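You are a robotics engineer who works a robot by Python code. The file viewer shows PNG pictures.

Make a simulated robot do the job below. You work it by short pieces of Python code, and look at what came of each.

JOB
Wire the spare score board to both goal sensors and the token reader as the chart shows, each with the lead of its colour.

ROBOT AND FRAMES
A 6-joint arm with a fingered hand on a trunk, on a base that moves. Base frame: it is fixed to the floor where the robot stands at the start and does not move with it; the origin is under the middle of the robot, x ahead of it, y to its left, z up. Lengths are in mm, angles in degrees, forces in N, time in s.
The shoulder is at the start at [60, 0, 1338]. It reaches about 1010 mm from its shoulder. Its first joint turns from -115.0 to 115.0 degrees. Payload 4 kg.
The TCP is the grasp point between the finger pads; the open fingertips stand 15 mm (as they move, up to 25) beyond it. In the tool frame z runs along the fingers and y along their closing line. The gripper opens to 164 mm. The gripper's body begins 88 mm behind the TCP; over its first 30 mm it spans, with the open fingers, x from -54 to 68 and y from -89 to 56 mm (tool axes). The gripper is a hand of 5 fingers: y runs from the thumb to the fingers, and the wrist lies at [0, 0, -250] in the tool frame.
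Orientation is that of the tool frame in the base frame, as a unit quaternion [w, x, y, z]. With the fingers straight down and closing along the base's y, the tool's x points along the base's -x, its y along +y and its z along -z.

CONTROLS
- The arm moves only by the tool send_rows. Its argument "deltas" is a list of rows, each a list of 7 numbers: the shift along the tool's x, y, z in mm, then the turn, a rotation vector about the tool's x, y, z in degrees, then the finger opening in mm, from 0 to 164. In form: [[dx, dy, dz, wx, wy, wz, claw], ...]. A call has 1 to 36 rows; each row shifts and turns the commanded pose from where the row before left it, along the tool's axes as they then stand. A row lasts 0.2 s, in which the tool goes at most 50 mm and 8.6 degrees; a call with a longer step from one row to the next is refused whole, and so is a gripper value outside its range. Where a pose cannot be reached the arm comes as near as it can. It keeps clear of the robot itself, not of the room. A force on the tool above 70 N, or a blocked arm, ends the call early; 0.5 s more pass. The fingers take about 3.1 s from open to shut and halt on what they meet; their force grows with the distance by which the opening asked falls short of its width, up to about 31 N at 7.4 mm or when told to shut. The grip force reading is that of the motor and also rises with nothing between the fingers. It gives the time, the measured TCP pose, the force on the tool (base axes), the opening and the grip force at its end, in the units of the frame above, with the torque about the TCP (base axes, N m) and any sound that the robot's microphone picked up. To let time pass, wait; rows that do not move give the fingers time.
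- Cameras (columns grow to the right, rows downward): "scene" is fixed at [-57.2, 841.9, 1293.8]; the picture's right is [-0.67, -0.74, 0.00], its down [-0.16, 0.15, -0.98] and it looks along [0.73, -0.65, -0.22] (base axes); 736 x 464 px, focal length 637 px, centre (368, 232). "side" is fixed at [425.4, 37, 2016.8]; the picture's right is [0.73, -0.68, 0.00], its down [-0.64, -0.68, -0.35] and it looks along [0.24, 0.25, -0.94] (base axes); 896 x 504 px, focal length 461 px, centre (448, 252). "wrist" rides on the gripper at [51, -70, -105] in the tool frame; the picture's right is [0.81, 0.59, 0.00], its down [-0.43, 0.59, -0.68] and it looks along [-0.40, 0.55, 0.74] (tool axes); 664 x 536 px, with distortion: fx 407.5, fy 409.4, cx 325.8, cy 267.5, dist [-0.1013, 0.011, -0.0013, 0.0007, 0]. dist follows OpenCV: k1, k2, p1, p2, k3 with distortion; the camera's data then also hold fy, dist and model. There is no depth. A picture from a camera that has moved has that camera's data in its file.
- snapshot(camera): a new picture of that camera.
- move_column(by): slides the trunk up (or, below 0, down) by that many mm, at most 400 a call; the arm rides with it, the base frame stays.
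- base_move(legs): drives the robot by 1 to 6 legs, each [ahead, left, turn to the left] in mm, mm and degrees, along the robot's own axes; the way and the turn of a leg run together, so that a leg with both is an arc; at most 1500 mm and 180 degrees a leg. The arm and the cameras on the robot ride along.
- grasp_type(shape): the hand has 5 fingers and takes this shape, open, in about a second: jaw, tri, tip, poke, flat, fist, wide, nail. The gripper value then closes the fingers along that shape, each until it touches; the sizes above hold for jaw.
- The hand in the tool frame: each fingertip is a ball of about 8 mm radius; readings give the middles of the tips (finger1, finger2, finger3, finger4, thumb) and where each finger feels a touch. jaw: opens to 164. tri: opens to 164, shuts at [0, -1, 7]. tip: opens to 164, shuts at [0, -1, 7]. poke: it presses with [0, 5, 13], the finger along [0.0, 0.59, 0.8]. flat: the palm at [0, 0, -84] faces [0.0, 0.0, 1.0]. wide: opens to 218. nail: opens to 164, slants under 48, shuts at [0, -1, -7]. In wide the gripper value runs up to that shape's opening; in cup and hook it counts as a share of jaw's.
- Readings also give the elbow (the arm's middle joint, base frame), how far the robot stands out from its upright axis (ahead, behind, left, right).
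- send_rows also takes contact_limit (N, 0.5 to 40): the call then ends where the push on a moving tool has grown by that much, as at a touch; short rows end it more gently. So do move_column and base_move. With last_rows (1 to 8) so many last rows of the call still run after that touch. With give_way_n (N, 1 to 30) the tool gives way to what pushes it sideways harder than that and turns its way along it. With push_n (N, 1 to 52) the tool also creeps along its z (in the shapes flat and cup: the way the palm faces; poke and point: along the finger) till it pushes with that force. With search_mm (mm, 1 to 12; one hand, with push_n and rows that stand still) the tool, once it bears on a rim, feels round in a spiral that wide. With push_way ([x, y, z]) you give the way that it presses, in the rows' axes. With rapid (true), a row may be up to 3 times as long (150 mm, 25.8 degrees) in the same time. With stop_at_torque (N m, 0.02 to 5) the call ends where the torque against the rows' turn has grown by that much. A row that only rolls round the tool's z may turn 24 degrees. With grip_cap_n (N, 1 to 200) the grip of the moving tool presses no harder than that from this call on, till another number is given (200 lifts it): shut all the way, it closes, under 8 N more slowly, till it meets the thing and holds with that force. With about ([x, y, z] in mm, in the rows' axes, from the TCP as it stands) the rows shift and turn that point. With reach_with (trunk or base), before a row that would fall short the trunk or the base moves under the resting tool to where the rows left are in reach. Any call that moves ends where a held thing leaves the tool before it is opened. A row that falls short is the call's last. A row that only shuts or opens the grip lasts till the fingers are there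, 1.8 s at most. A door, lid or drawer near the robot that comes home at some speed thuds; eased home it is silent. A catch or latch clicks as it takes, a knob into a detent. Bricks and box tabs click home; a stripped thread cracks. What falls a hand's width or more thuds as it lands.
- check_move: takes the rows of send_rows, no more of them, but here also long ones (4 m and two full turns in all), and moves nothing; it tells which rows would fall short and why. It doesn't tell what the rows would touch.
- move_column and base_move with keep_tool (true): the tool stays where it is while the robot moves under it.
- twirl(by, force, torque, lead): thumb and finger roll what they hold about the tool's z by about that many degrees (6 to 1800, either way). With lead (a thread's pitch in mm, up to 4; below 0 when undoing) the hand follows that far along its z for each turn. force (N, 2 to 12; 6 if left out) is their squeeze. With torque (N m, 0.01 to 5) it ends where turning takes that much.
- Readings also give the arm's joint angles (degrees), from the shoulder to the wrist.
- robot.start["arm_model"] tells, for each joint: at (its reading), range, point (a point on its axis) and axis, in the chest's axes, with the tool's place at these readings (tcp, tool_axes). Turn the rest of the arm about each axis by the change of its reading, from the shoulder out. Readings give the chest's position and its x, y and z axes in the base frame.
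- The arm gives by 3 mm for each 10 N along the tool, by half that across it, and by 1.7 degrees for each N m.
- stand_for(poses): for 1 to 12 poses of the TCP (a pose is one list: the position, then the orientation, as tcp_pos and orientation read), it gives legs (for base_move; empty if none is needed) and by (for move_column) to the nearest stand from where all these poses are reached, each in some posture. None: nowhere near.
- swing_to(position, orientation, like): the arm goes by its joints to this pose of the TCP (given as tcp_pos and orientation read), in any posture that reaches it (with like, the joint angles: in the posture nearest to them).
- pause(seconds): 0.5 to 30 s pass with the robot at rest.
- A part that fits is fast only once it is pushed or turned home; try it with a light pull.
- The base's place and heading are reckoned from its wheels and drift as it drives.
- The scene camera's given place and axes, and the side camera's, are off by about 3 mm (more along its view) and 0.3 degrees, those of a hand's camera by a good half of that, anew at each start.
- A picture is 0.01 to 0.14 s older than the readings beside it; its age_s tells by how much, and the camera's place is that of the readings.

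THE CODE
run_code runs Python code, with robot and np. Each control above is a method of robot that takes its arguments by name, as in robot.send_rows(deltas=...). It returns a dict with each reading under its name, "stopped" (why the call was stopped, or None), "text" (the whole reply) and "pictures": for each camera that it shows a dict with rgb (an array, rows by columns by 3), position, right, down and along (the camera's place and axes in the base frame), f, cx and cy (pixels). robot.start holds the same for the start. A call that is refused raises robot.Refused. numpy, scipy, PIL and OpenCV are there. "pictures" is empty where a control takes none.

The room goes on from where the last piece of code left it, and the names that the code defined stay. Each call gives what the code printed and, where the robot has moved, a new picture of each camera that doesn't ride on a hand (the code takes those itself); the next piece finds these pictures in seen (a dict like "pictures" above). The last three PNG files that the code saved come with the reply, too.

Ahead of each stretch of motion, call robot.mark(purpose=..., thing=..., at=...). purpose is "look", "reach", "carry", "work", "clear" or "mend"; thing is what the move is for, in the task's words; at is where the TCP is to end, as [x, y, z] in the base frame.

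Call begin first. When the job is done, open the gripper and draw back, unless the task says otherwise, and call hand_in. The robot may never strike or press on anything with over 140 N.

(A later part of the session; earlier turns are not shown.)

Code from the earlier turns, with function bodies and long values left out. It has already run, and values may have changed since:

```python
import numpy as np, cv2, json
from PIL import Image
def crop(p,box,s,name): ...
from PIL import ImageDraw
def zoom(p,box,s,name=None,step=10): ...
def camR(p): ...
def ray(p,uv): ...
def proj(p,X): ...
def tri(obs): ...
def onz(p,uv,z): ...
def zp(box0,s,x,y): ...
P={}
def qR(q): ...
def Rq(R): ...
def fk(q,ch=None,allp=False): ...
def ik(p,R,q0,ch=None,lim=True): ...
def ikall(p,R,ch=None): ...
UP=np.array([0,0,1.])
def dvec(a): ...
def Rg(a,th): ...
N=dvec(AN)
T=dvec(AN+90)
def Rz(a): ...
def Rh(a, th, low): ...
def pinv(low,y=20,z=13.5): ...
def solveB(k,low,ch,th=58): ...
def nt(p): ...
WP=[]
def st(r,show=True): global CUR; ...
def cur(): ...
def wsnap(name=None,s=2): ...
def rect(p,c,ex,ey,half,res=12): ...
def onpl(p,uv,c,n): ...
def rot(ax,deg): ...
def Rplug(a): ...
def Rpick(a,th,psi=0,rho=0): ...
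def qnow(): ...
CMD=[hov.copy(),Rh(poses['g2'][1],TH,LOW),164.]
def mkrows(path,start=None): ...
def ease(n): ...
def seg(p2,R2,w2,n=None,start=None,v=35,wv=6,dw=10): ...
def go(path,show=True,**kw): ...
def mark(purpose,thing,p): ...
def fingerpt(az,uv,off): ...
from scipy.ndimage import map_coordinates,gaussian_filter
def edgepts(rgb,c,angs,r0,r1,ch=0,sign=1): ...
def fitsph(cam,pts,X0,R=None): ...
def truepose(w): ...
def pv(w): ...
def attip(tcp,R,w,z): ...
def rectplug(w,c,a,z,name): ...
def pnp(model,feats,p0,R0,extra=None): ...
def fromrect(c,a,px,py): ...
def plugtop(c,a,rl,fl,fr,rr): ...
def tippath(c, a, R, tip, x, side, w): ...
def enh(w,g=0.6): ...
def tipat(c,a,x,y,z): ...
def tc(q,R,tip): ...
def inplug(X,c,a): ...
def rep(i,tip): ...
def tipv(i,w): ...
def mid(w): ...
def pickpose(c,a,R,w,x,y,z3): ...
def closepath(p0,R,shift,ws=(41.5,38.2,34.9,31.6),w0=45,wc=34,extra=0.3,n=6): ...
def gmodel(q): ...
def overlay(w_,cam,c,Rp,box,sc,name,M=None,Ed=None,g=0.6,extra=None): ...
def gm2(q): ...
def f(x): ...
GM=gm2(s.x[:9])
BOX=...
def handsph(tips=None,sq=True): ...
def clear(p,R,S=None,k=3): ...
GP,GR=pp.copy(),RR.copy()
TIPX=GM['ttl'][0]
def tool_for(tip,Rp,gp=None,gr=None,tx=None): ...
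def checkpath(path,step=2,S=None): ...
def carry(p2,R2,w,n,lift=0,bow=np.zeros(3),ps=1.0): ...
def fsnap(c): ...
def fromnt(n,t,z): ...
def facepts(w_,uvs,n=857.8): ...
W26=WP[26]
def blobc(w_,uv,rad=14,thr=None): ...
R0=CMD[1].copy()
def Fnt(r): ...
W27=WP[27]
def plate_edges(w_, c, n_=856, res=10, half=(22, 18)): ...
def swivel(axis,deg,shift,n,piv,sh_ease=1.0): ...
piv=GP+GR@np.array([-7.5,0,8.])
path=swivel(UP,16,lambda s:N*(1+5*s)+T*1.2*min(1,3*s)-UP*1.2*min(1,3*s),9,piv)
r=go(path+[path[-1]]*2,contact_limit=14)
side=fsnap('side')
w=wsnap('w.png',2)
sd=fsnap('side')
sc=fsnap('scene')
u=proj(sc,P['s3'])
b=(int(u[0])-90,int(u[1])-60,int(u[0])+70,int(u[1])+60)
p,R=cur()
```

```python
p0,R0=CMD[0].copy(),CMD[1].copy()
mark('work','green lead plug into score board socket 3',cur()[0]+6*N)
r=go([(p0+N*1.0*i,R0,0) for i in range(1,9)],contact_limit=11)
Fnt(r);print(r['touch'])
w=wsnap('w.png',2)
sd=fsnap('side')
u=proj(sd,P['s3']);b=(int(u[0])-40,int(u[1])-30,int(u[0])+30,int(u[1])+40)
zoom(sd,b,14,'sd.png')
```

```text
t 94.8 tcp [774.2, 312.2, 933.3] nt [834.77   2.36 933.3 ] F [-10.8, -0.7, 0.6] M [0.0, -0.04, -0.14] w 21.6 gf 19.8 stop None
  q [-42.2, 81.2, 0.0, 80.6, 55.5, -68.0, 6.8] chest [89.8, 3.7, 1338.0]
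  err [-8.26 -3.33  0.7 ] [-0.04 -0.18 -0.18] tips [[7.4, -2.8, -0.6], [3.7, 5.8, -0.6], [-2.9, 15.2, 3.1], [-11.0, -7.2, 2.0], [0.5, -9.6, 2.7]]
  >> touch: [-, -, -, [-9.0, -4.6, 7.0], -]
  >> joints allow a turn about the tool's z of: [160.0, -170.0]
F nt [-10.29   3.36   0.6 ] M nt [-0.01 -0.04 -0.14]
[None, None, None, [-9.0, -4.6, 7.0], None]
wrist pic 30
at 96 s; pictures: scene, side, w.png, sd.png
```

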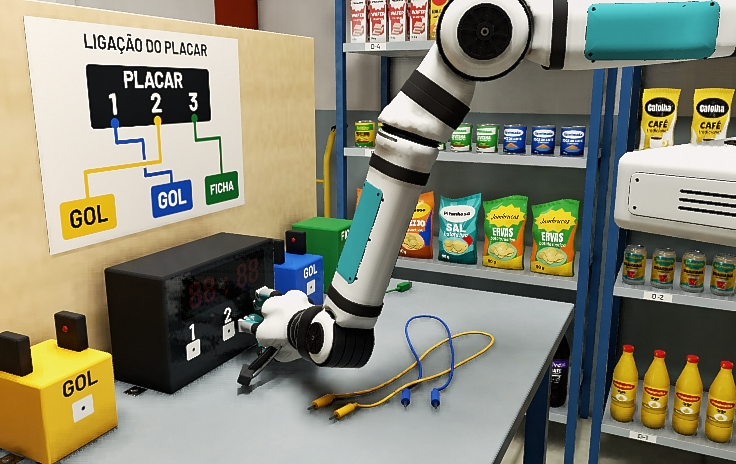

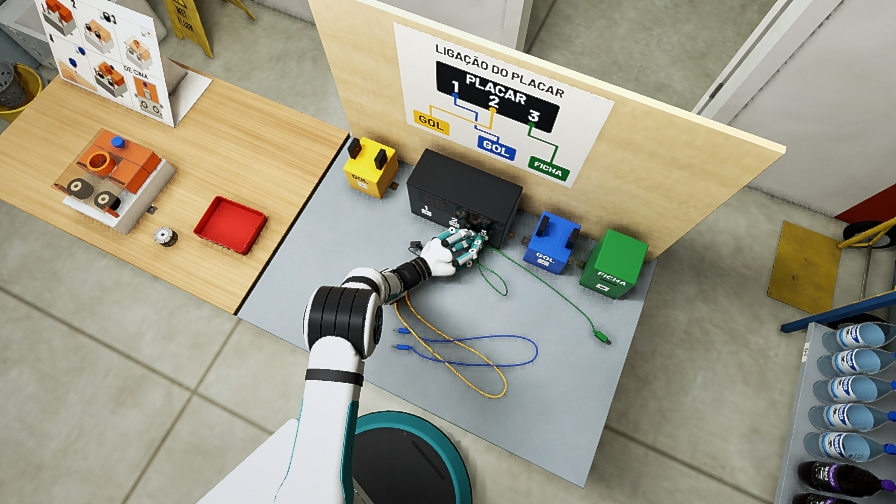

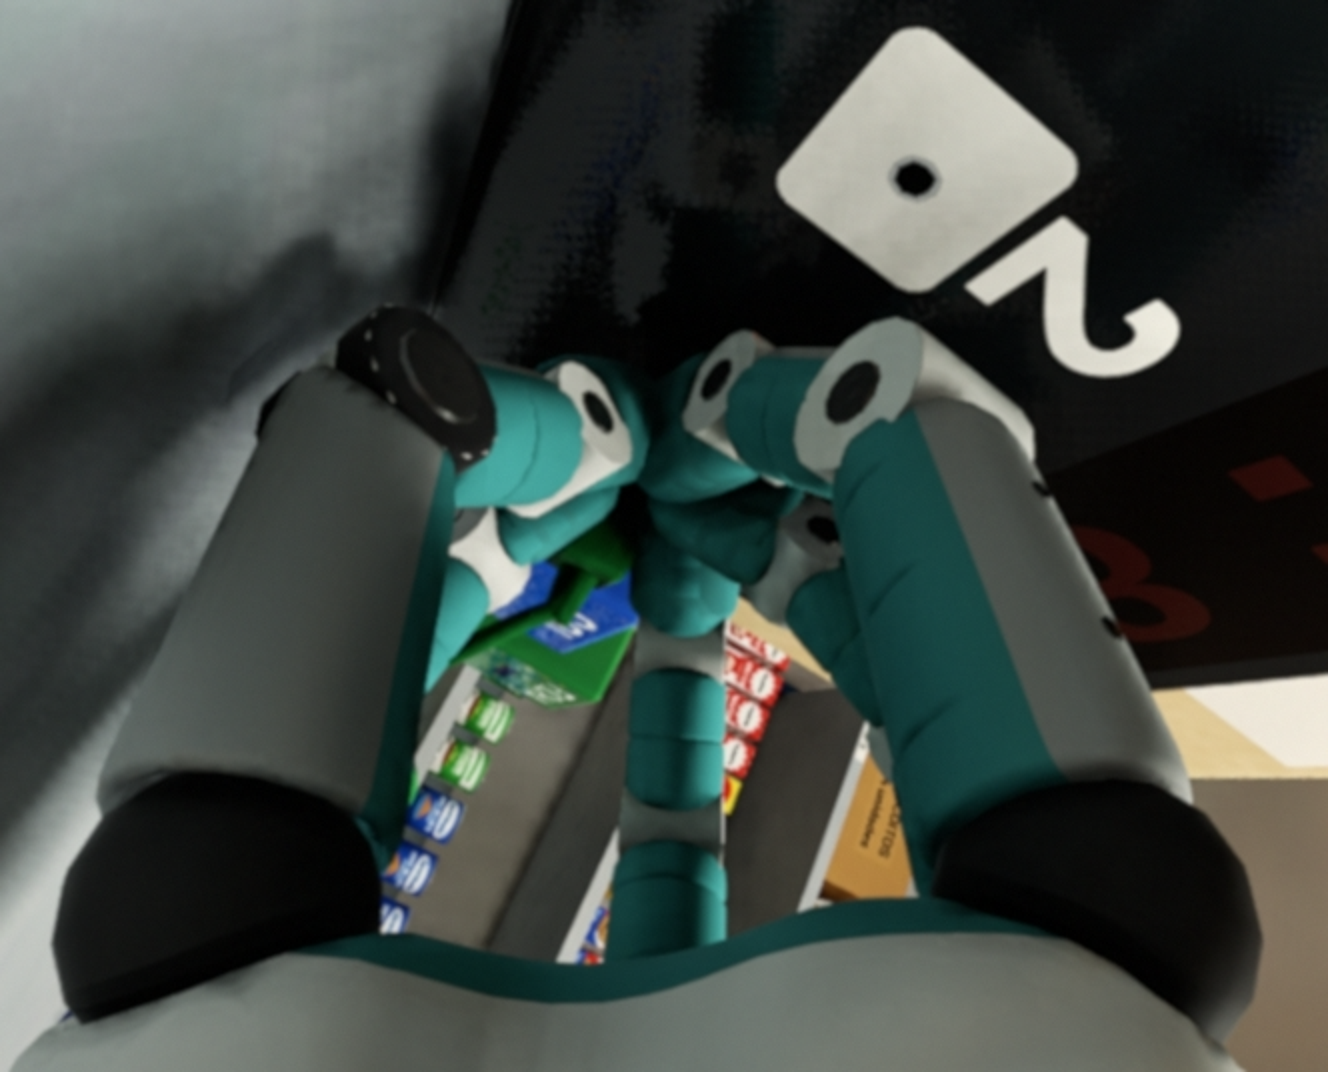

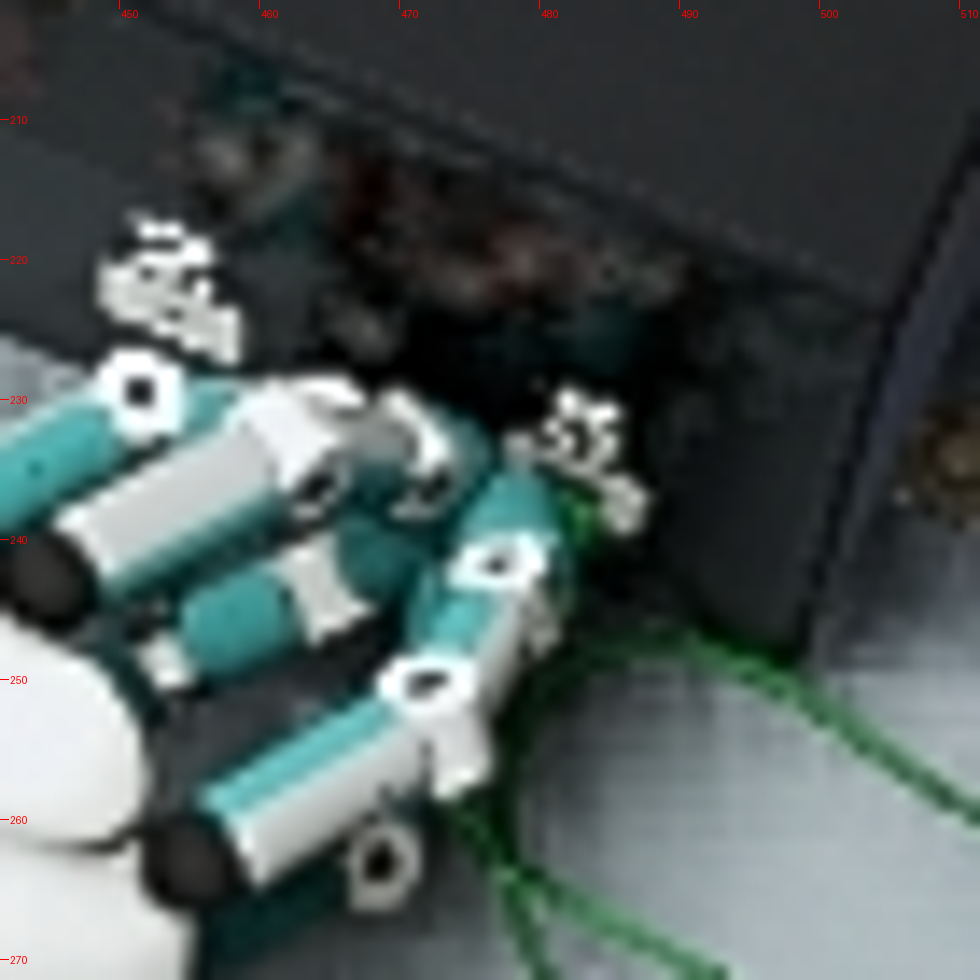

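```python
print(GM,TIPX)
a=zoom(enh(WP[29],0.6),(230,230,350,350),8);b=zoom(enh(WP[30],0.6),(230,230,350,350),8)
im=Image.new('RGB',(1920,960));im.paste(a,(0,0));im.paste(b,(960,0));im.save('a.png')
```

```text
{'ftl': array([13.63,  6.64,  6.7 ]), 'ftr': array([13.63, -6.64,  6.7 ]), 'rtl': array([-13.63,   6.64,   6.7 ]), 'rtr': array([-13.63,  -6.64,   6.7 ]), 'fbr': array([13.63, -6.64, -6.7 ]), 'rbr': array([-13.63,  -6.64,  -6.7 ]), 'fbl': array([13.63,  6.64, -6.7 ]), 'rbl': array([-13.63,   6.64,  -6.7 ]), 'ntl': array([24.93,  3.88,  5.67]), 'ntr': array([24.93, -3.88,  5.67]), 'nbl': array([24.93,  3.88, -5.67]), 'nbr': array([24.93, -3.88, -5.67]), 'ttl': array([26.61,  1.53,  5.67]), 'ttr': array([26.61, -1.53,  5.67]), 'tbl': array([26.61,  1.53, -5.67]), 'tbr': array([26.61, -1.53, -5.67]), 'rel': array([-23.33,   0.  ,   0.  ]), '0tl': array([13.63,  3.88,  5.67]), '0tr': array([13.63, -3.88,  5.67]), '0bl': array([13.63,  3.88, -5.67]), '0br': array([13.63, -3.88, -5.67])} 26.60577879151809
at 96 s; pictures: a.png
```

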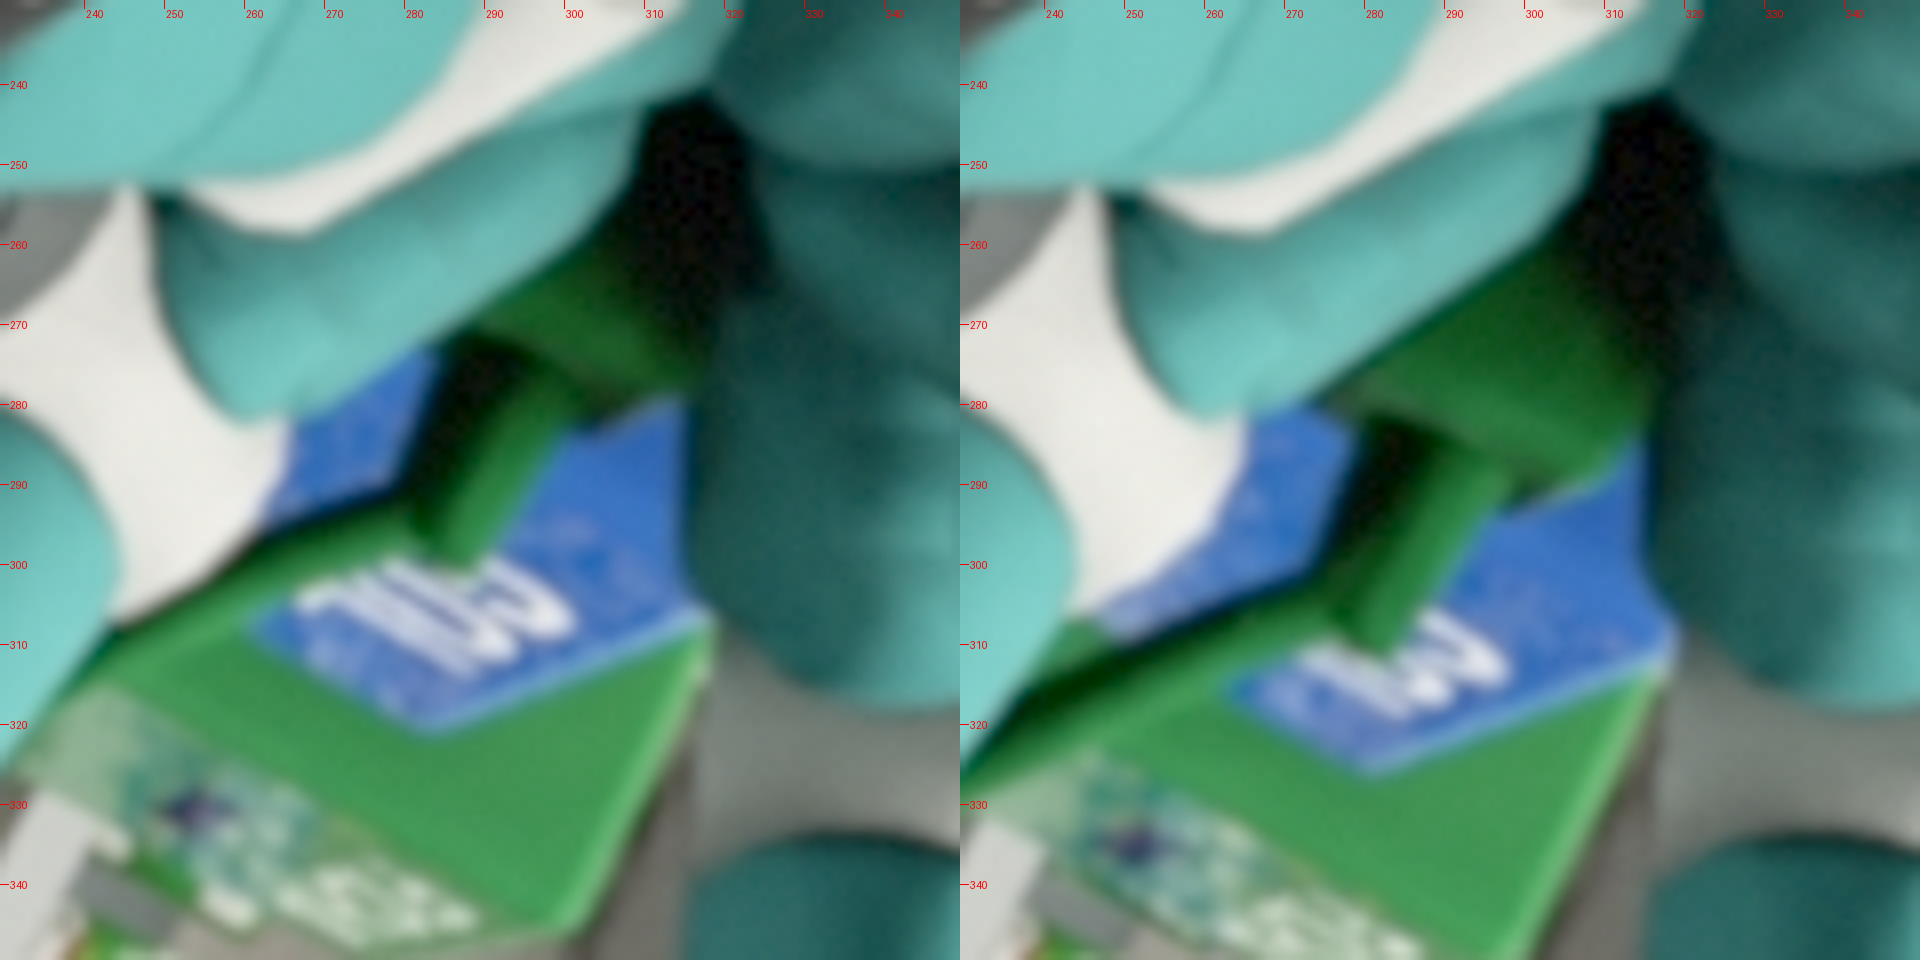

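```python
def plate_fit(w_,uv,n0=855.5):
    best=[]
    for n_ in np.arange(n0-5,n0+5.1,1):
        c=onpl(w_,blobc(w_,uv),n_*N,N);e=plate_edges(w_,c)
        best.append((n_,nt(c),e[1]-e[0],e[3]-e[2],(e[0]+e[1])/2,(e[2]+e[3])/2))
    return best
for k,uv,fe in [(29,(465,73),[(294.5,275),(284,297)]),(30,(457,89),[(288.5,284.5),(279,307)])]:
    w_=WP[k];print(k,'cam',nt(w_['position']))
    for b in plate_fit(w_,uv): print('  ',np.round(b[0],1),b[1],np.round(b[2:],1))
    c2=nt(onpl(w_,blobc(w_,uv),855.5*N,N))
    for f in fe:
        print(' on t plane',nt(onpl(w_,f,(c2[1]-80)*T,T)))
```

```text
29 cam [771.73 121.82 907.3 ]
   850.5 [850.5   67.21 928.66] [26.4 22.6 -0.1  0.1]
   851.5 [851.5   66.52 928.93] [26.7 22.9 -0.   0.2]
   852.5 [852.5   65.82 929.2 ] [27.1 23.2 -0.   0.1]
   853.5 [853.5   65.13 929.47] [27.4 23.5 -0.1  0.2]
   854.5 [854.5   64.44 929.75] [27.7 23.8 -0.   0.1]
   855.5 [855.5   63.75 930.02] [28.1 24.1 -0.   0.2]
   856.5 [856.5   63.05 930.29] [28.4 24.3 -0.1  0.2]
   857.5 [857.5   62.36 930.56] [28.7 24.7 -0.   0.2]
   858.5 [858.5   61.67 930.83] [29.1 24.9 -0.   0.2]
   859.5 [859.5   60.97 931.1 ] [29.4 25.3 -0.1  0.2]
   860.5 [860.5   60.28 931.37] [29.8 25.5 -0.1  0.2]
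 on t plane [822.3  -16.25 930.69]
 on t plane [813.13 -16.25 931.  ]
30 cam [777.28 124.12 907.3 ]
   850.5 [850.5   69.6  928.26] [26.  22.3 -0.1  0.2]
   851.5 [851.5   68.86 928.55] [26.4 22.6 -0.1  0.1]
   852.5 [852.5   68.11 928.83] [26.7 22.9 -0.   0.2]
   853.5 [853.5   67.37 929.12] [27.  23.3 -0.1  0.2]
   854.5 [854.5   66.62 929.41] [27.4 23.5 -0.1  0.2]
   855.5 [855.5   65.88 929.69] [27.8 23.9 -0.1  0.2]
   856.5 [856.5   65.13 929.98] [28.2 24.1 -0.1  0.2]
   857.5 [857.5   64.39 930.26] [28.4 24.5 -0.1  0.2]
   858.5 [858.5   63.64 930.55] [28.8 24.7 -0.1  0.2]
   859.5 [859.5   62.9  930.84] [29.2 25.1 -0.1  0.2]
   860.5 [860.5   62.15 931.12] [29.6 25.3 -0.1  0.2]
 on t plane [823.91 -14.12 930.45]
 on t plane [814.93 -14.12 931.2 ]
at 96 s; pictures: none, as the robot has not moved
```

```python
th=[Image.fromarray(w_['rgb']).resize((332,268)) for w_ in WP]
im=Image.new('RGB',(332*6,268*6))
for i,t_ in enumerate(th):
    d=ImageDraw.Draw(t_);d.text((4,4),str(i),fill=(255,0,0));im.paste(t_,(332*(i%6),268*(i//6)))
im.save('a.png')
p,R=cur();print(clear(p,R,None,6))
print(BOX)
```

```text
[(4.2, 'mj4', 'table'), (5.1, 'cam', 'table'), (6.9, 'dj0', 'score'), (10.7, 'tip0', 'score'), (11.3, 'tip4', 'score'), (13.0, 'tip1', 'score')]
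{'score': (858, 965, -62, 198, 168), 'blue': (858, 950, -226, -128, 96), 'bposts': (882, 925, -218, -132, 147), 'green': (858, 965, -381, -285, 140), 'yellow': (858, 950, 290, 388, 96), 'yposts': (882, 925, 296, 382, 147), 'panel': (985, 1010, -460, 460, 700)}
at 96 s; pictures: a.png
```

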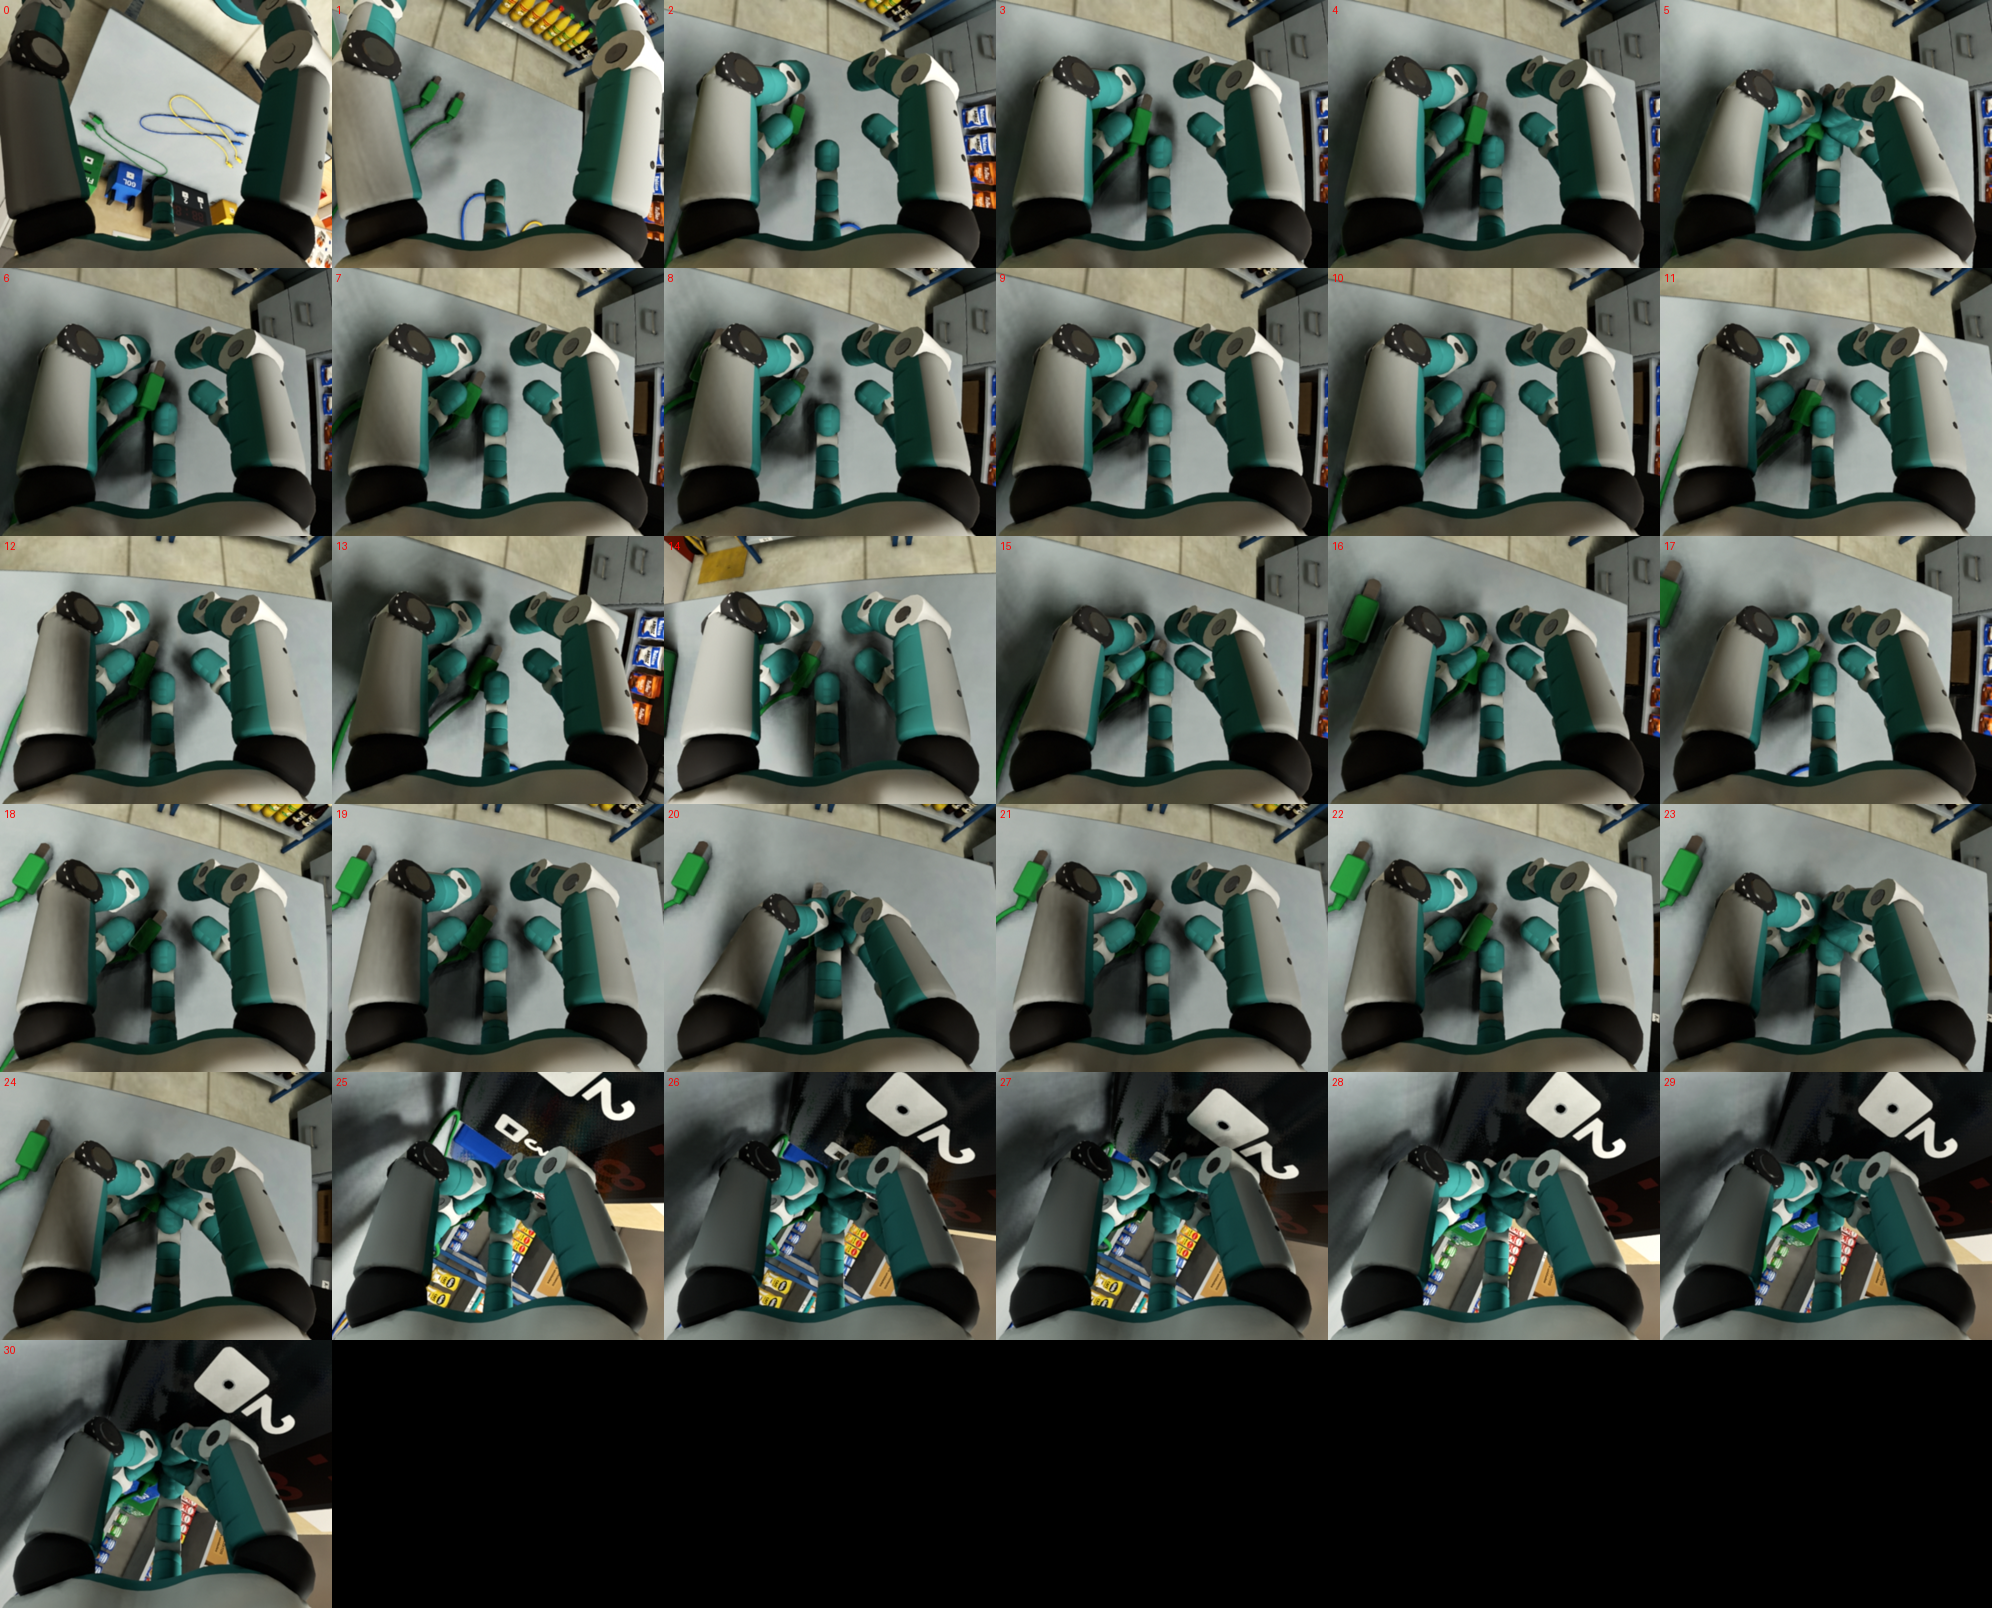

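```python
a=zoom(enh(WP[23],0.7),(10,50,130,200),6);b=zoom(enh(WP[16],0.7),(10,40,130,190),6);c=zoom(enh(WP[1],0.7),(160,130,280,280),6)
im=Image.new('RGB',(720*3,900));[im.paste(x,(720*i,0)) for i,x in enumerate([a,b,c])];im.save('a.png')
a=zoom(WP[25],(310,70,410,160),9);b=zoom(enh(WP[26],0.6),(300,120,400,210),9)
im=Image.new('RGB',(1800,810));im.paste(a,(0,0));im.paste(b,(900,0));im.save('b.png')
```

```text
at 96 s; pictures: b.png
```

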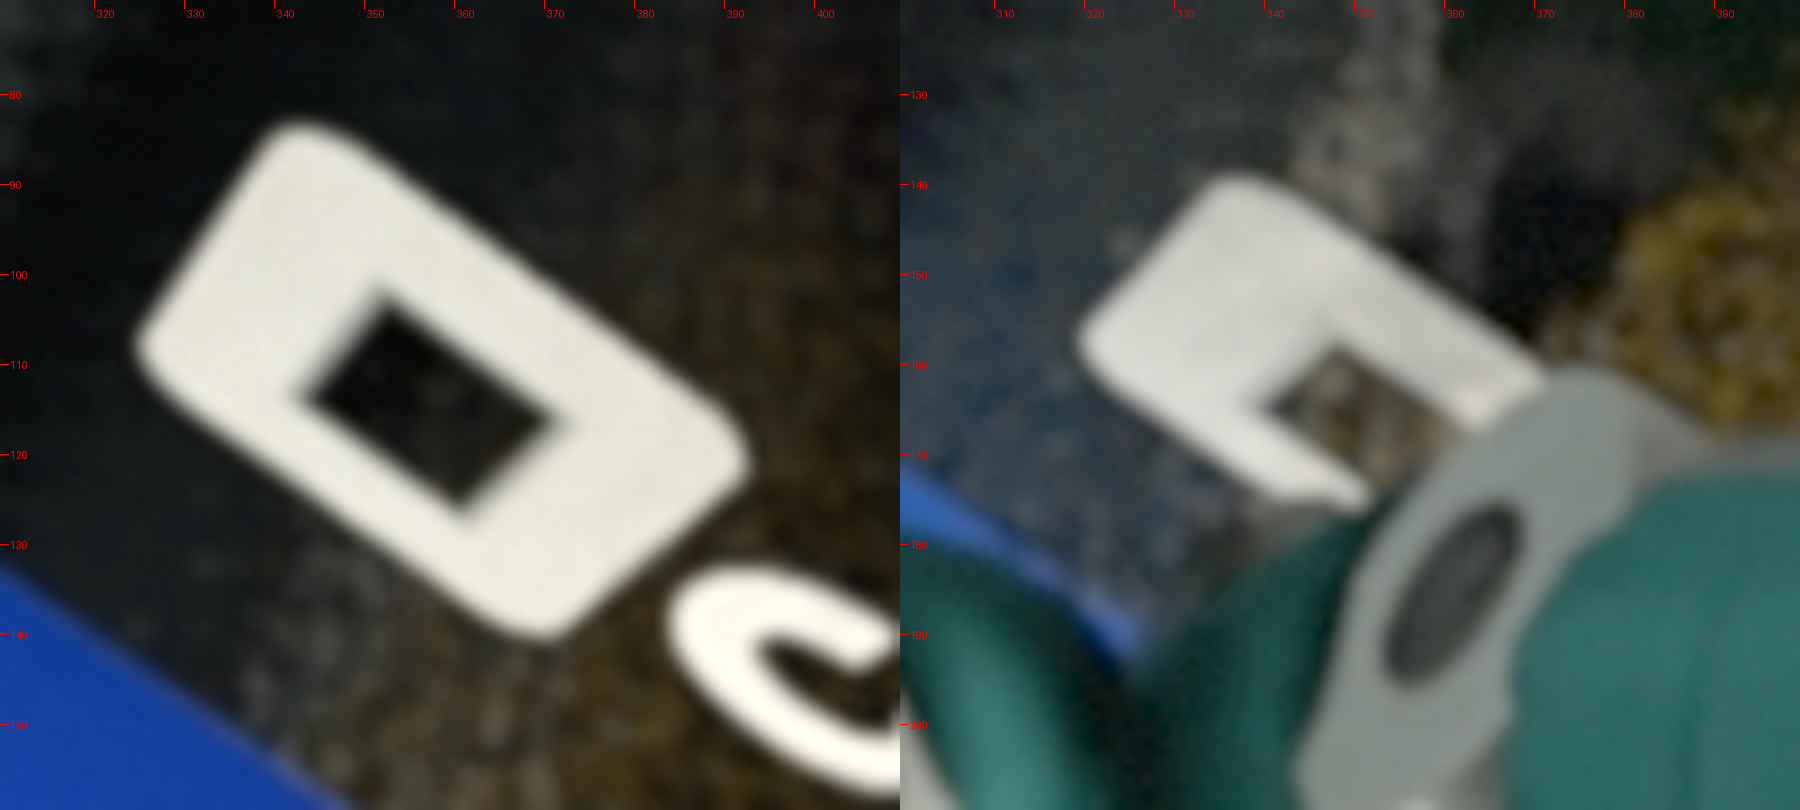

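```python
a=zoom(enh(WP[23],0.7),(10,50,130,200),6);b=zoom(enh(WP[16],0.7),(10,40,130,190),6);c=zoom(enh(WP[1],0.7),(160,130,280,280),6)
im=Image.new('RGB',(720*3,900));[im.paste(x,(720*i,0)) for i,x in enumerate([a,b,c])];im.save('c.png')
```

```text
at 96 s; pictures: none, as the robot has not moved
```

View c.png

```text
The path c.png is not an absolute path, it should start with `/`. Maybe you meant /c.png?
```

```python
im.resize((1800,750)).save('d.png')
import os;print(os.getcwd())
```

```text
/workdir/runs/start0
at 96 s; pictures: d.png
```

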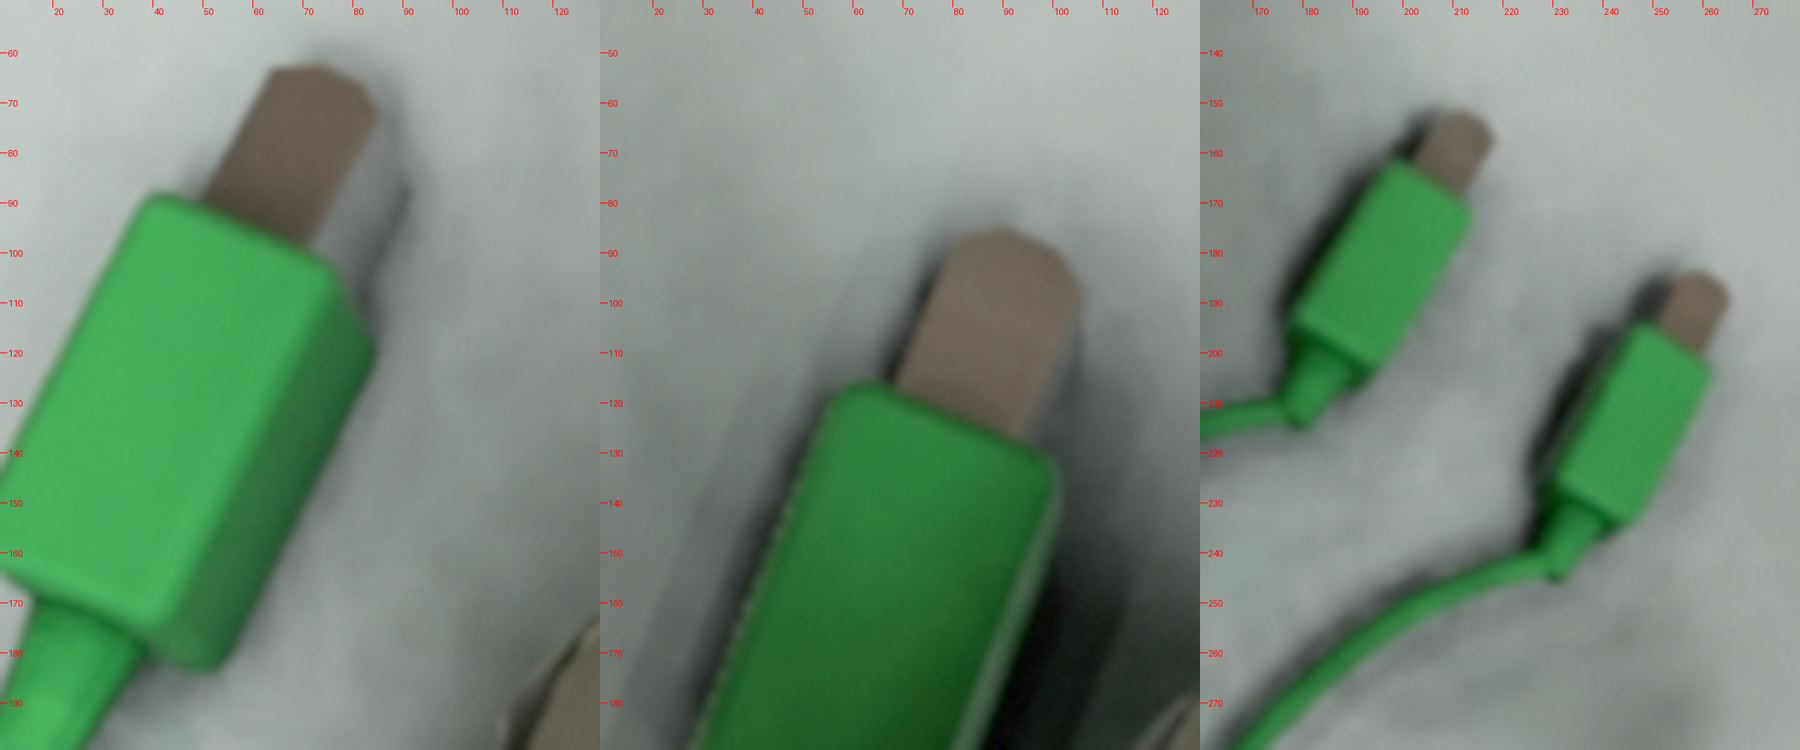

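```python
p0,R0=CMD[0].copy(),CMD[1].copy()
mark('work','green lead plug into score board socket 3',cur()[0]+5*N)
pb=p0-3*N
r=go([(pb,R0,0)]*3+[(pb+N*1.5*i,R0,0) for i in range(1,7)]+[(pb+N*9,R0,0)]*2,grip_cap_n=200)
Fnt(r)
def depth_view(k=-1,name='a.png'):
    a=zoom(enh(WP[k-1],0.6),(230,230,350,350),7);b=zoom(enh(WP[k],0.6),(230,230,350,350),7)
    im=Image.new('RGB',(1680,840));im.paste(a,(0,0));im.paste(b,(840,0));im.save(name)
w=wsnap('w.png',1.5);depth_view()
```

```text
t 98.7 tcp [776.9, 317.3, 930.6] nt [839.18   6.09 930.6 ] F [-21.1, 0.0, 0.8] M [-0.04, 0.1, 0.14] w 5.9 gf 0.1 stop None
  q [-42.2, 81.5, 0.0, 79.8, 55.4, -67.4, 6.3] chest [88.4, 3.0, 1338.5]
  err [-11.13  -0.46  -2.  ] [-0.34  0.11  0.26] tips [[6.7, -0.5, 6.2], [1.8, 9.0, 6.6], [-10.3, 17.6, 7.0], [-16.8, -7.6, 5.6], [-0.4, -8.4, 6.7]]
  >> mean force: [-18.14, -1.26, 0.78]
  >> touch: [-, [3.6, 6.5, 11.8], [-10.2, 13.6, 8.2], [-18.8, -0.7, 3.4], [4.1, -7.7, 12.9]]
  >> joints allow a turn about the tool's z of: [160.0, -170.0]
  >> heard: snap
F nt [-17.31   5.57   0.78] M nt [-0.    0.11  0.14]
wrist pic 31
at 99 s; pictures: scene, side, w.png, a.png
```

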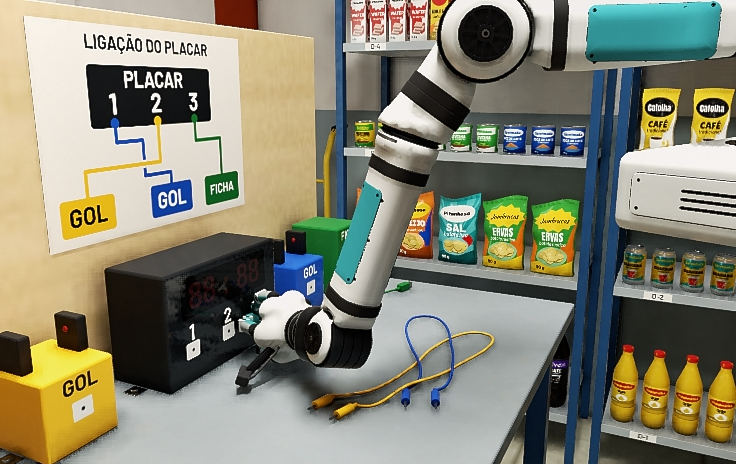

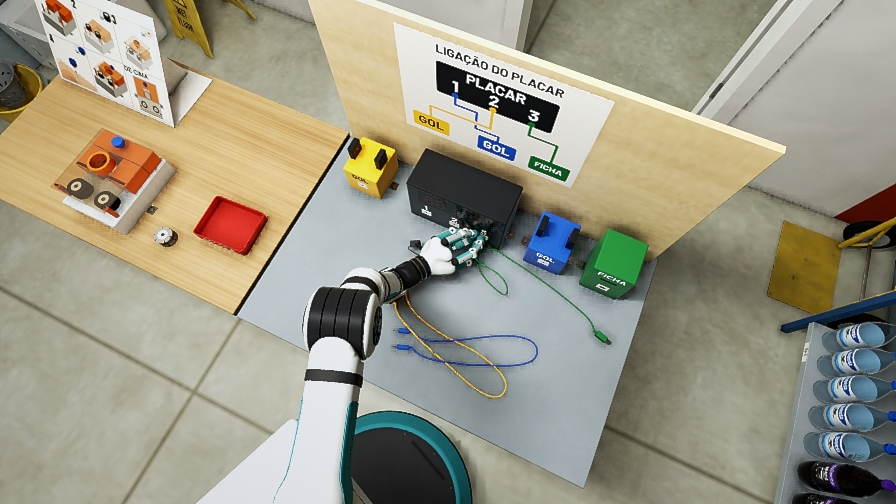

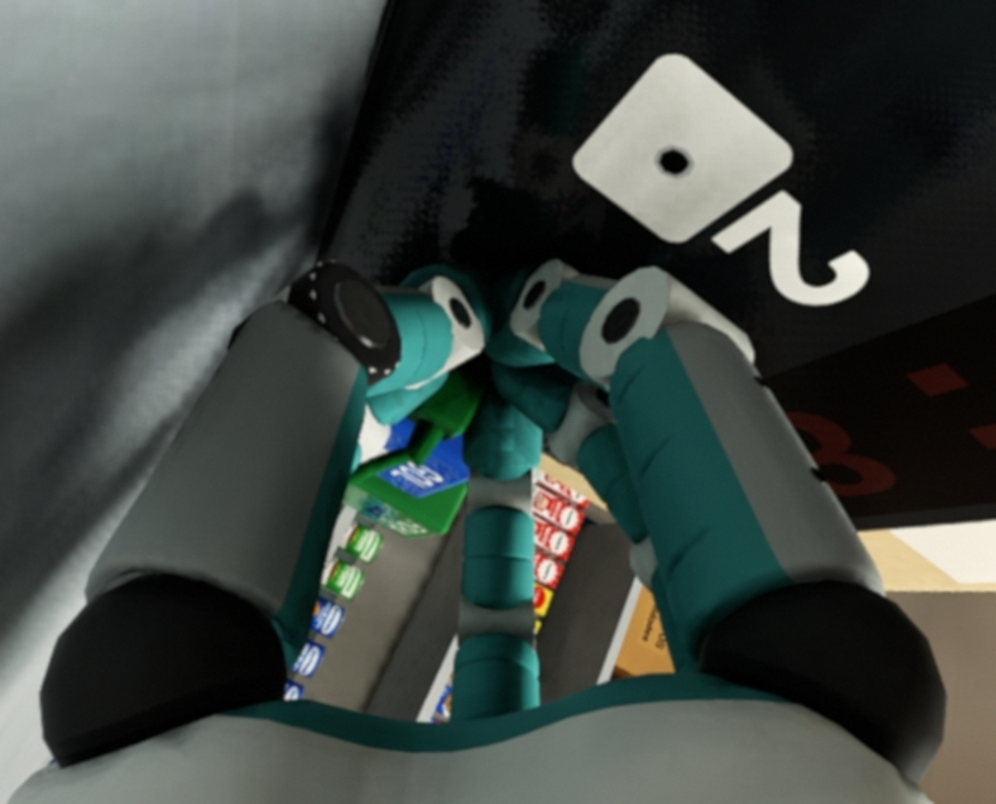

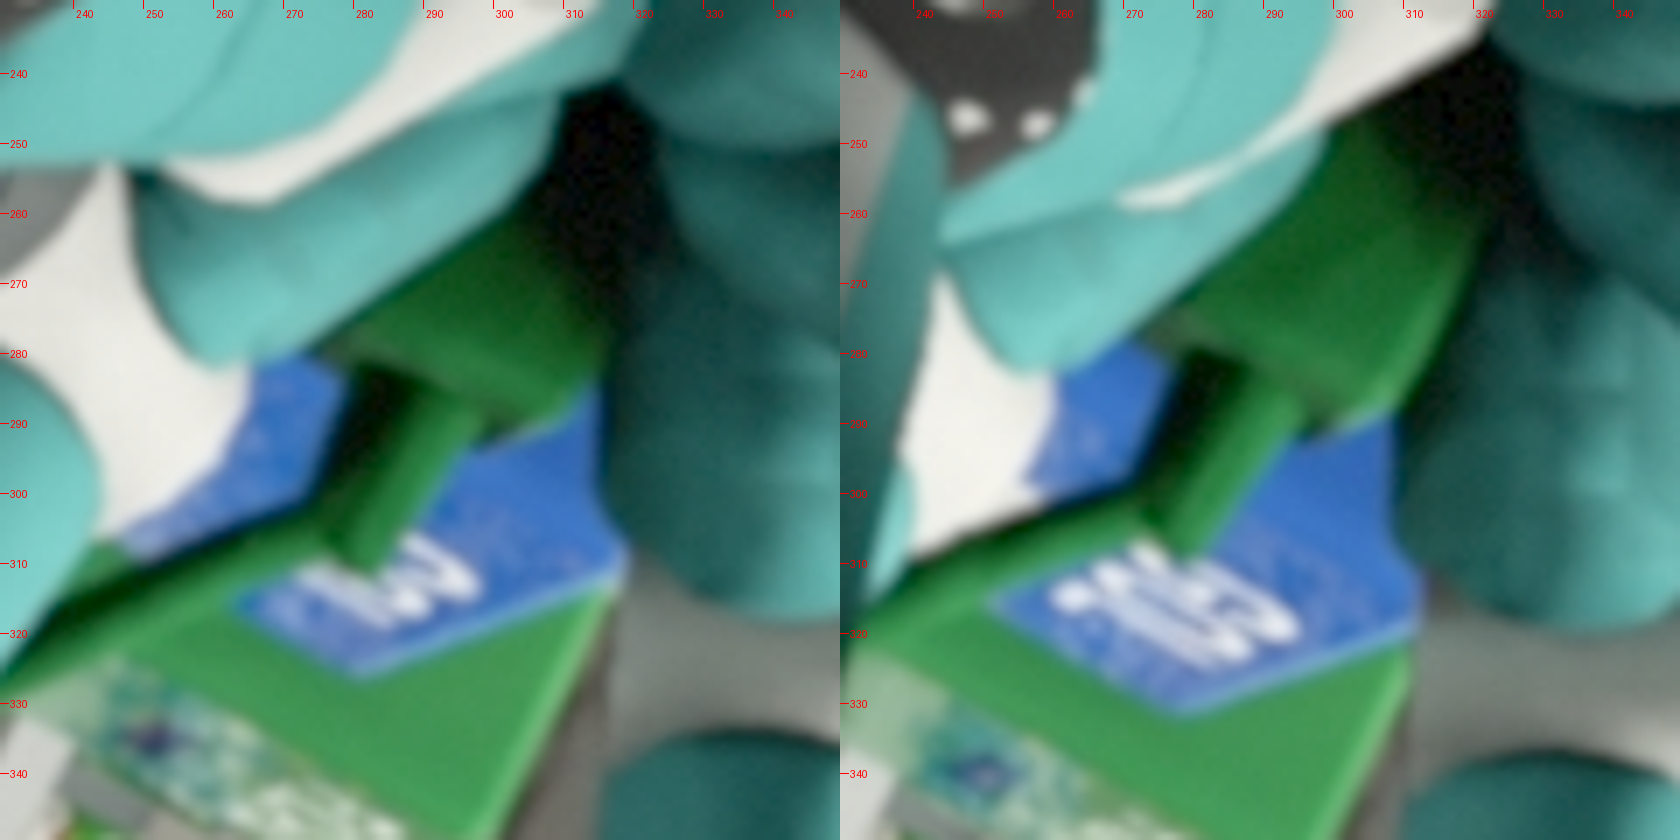

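```python
k,uv,fe=31,(449,107),[(286.3,283),(276,306)]
w_=WP[k];print(k,'cam',nt(w_['position']))
for b in plate_fit(w_,uv,857.5)[2:-2]: print('  ',np.round(b[0],1),b[1],np.round(b[2:],1))
c2=nt(onpl(w_,blobc(w_,uv),857*N,N))
for f in fe: print(' on t plane',nt(onpl(w_,f,(c2[1]-80)*T,T)))
print(CUR['text'])
sd=fsnap('side')
u=proj(sd,P['s3']);b=(int(u[0])-40,int(u[1])-30,int(u[0])+30,int(u[1])+40)
zoom(sd,b,14,'sd.png')
```

```text
31 cam [778.06 126.07 906.6 ]
   854.5 [854.5   64.97 929.87] [27.8 23.9 -0.1  0.2]
   855.5 [855.5   64.17 930.18] [28.2 24.2 -0.1  0.1]
   856.5 [856.5   63.37 930.48] [28.6 24.5 -0.1  0.2]
   857.5 [857.5   62.57 930.79] [28.9 24.9 -0.1  0.2]
   858.5 [858.5   61.77 931.09] [29.3 25.1 -0.1  0.2]
   859.5 [859.5   60.97 931.39] [29.6 25.5 -0.1  0.2]
   860.5 [860.5   60.17 931.7 ] [30.  25.7 -0.1  0.2]
 on t plane [827.55 -17.03 929.4 ]
 on t plane [817.92 -17.03 930.06]
clock: 98.7
tcp_pos: [776.9, 317.3, 930.6]
orientation: [0.394, 0.67, 0.386, 0.497]
ft_force: [-21.1, 0.0, 0.8]
mean force: [-18.14, -1.26, 0.78]
torque: [-0.04, 0.1, 0.14]
width: 5.9
finger_force: 0.1
shape: jaw
fingertips: [[6.7, -0.5, 6.2], [1.8, 9.0, 6.6], [-10.3, 17.6, 7.0], [-16.8, -7.6, 5.6], [-0.4, -8.4, 6.7]]
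touch: [-, [3.6, 6.5, 11.8], [-10.2, 13.6, 8.2], [-18.8, -0.7, 3.4], [4.1, -7.7, 12.9]]
joint angles: [-42.2, 81.5, 0.0, 79.8, 55.4, -67.4, 6.3]
elbow: [411.7, 239.3, 1352.1]
joints allow a turn about the tool's z of: [160.0, -170.0]
trunk travel left (down, up): [-866.0, 124.0]
robot x, y, heading: [90.2, 4.6, -0.0]
stands out: [708.0, 318.0, 434.0, 308.0]
chest position: [88.4, 3.0, 1338.5]
chest axes: [[1.0, 0.0022, 0.0007], [-0.0022, 1.0, -0.0024], [-0.0007, 0.0024, 1.0]]
heard: snap
at 99 s; pictures: sd.png
```

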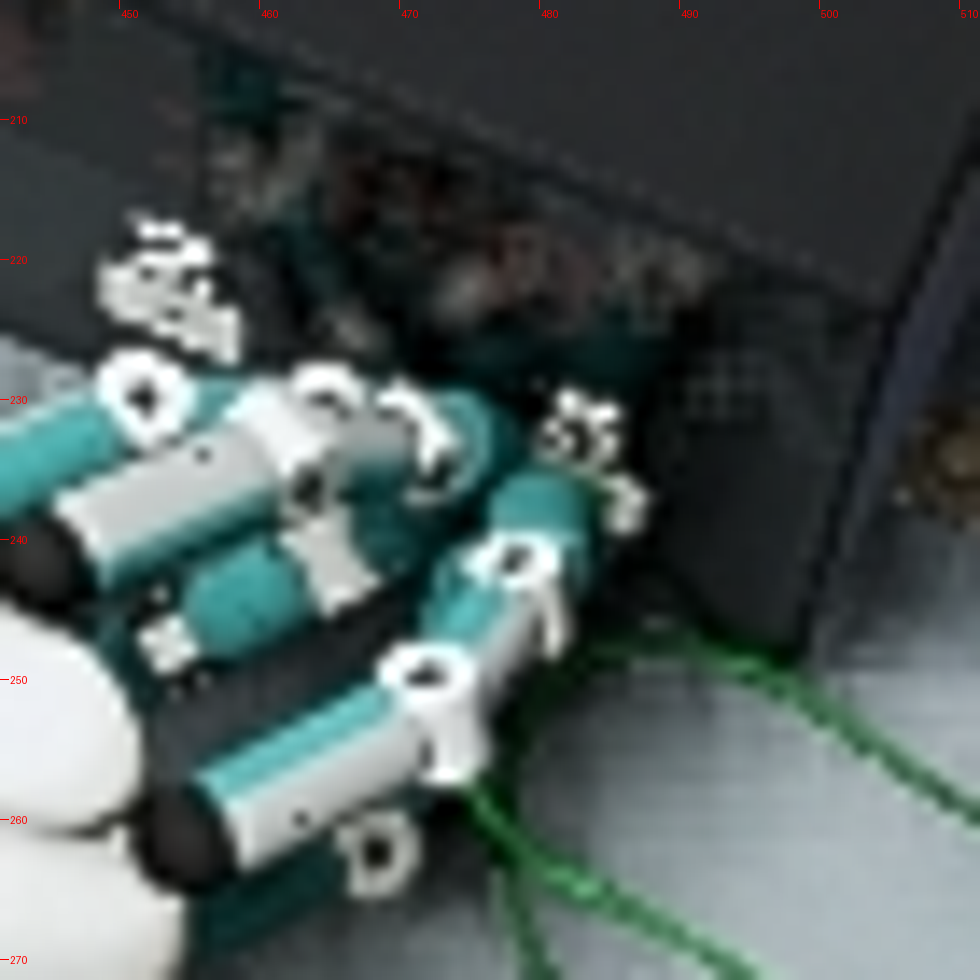

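```python
p0,R0=CMD[0].copy(),CMD[1].copy()
pe=p0-19*N
mark('work','light pull on green plug in socket 3',pe)
r=go([(p0-N*d,R0,0) for d in (6,11,14,16,17.5,19,19,19)],grip_cap_n=12)
Fnt(r)
w=wsnap('w.png',1.5);depth_view()
```

```text
t 100.4 tcp [770.1, 311.8, 932.7] nt [830.82   3.51 932.7 ] F [4.6, 6.4, 2.1] M [0.02, -0.05, 0.11] w 5.0 gf 12.7 stop None
  q [-42.3, 80.5, 0.0, 82.6, 54.4, -68.9, 8.4] chest [91.6, 4.3, 1337.6]
  err [-0.29  1.1   0.1 ] [-0.02 -0.44  0.48] tips [[6.9, -0.1, 5.3], [-0.4, 6.7, 6.3], [-7.5, 15.2, 4.8], [-11.7, -8.5, 4.4], [0.5, -7.6, 6.5]]
  >> mean force: [4.68, 6.07, 0.64]
  >> touch: [-, -, -, [-9.5, -5.9, 9.5], -]
  >> joints allow a turn about the tool's z of: [160.0, -180.0]
F nt [6.6  3.9  0.64] M nt [ 0.   -0.05  0.11]
wrist pic 32
at 100 s; pictures: scene, side, w.png, a.png
```

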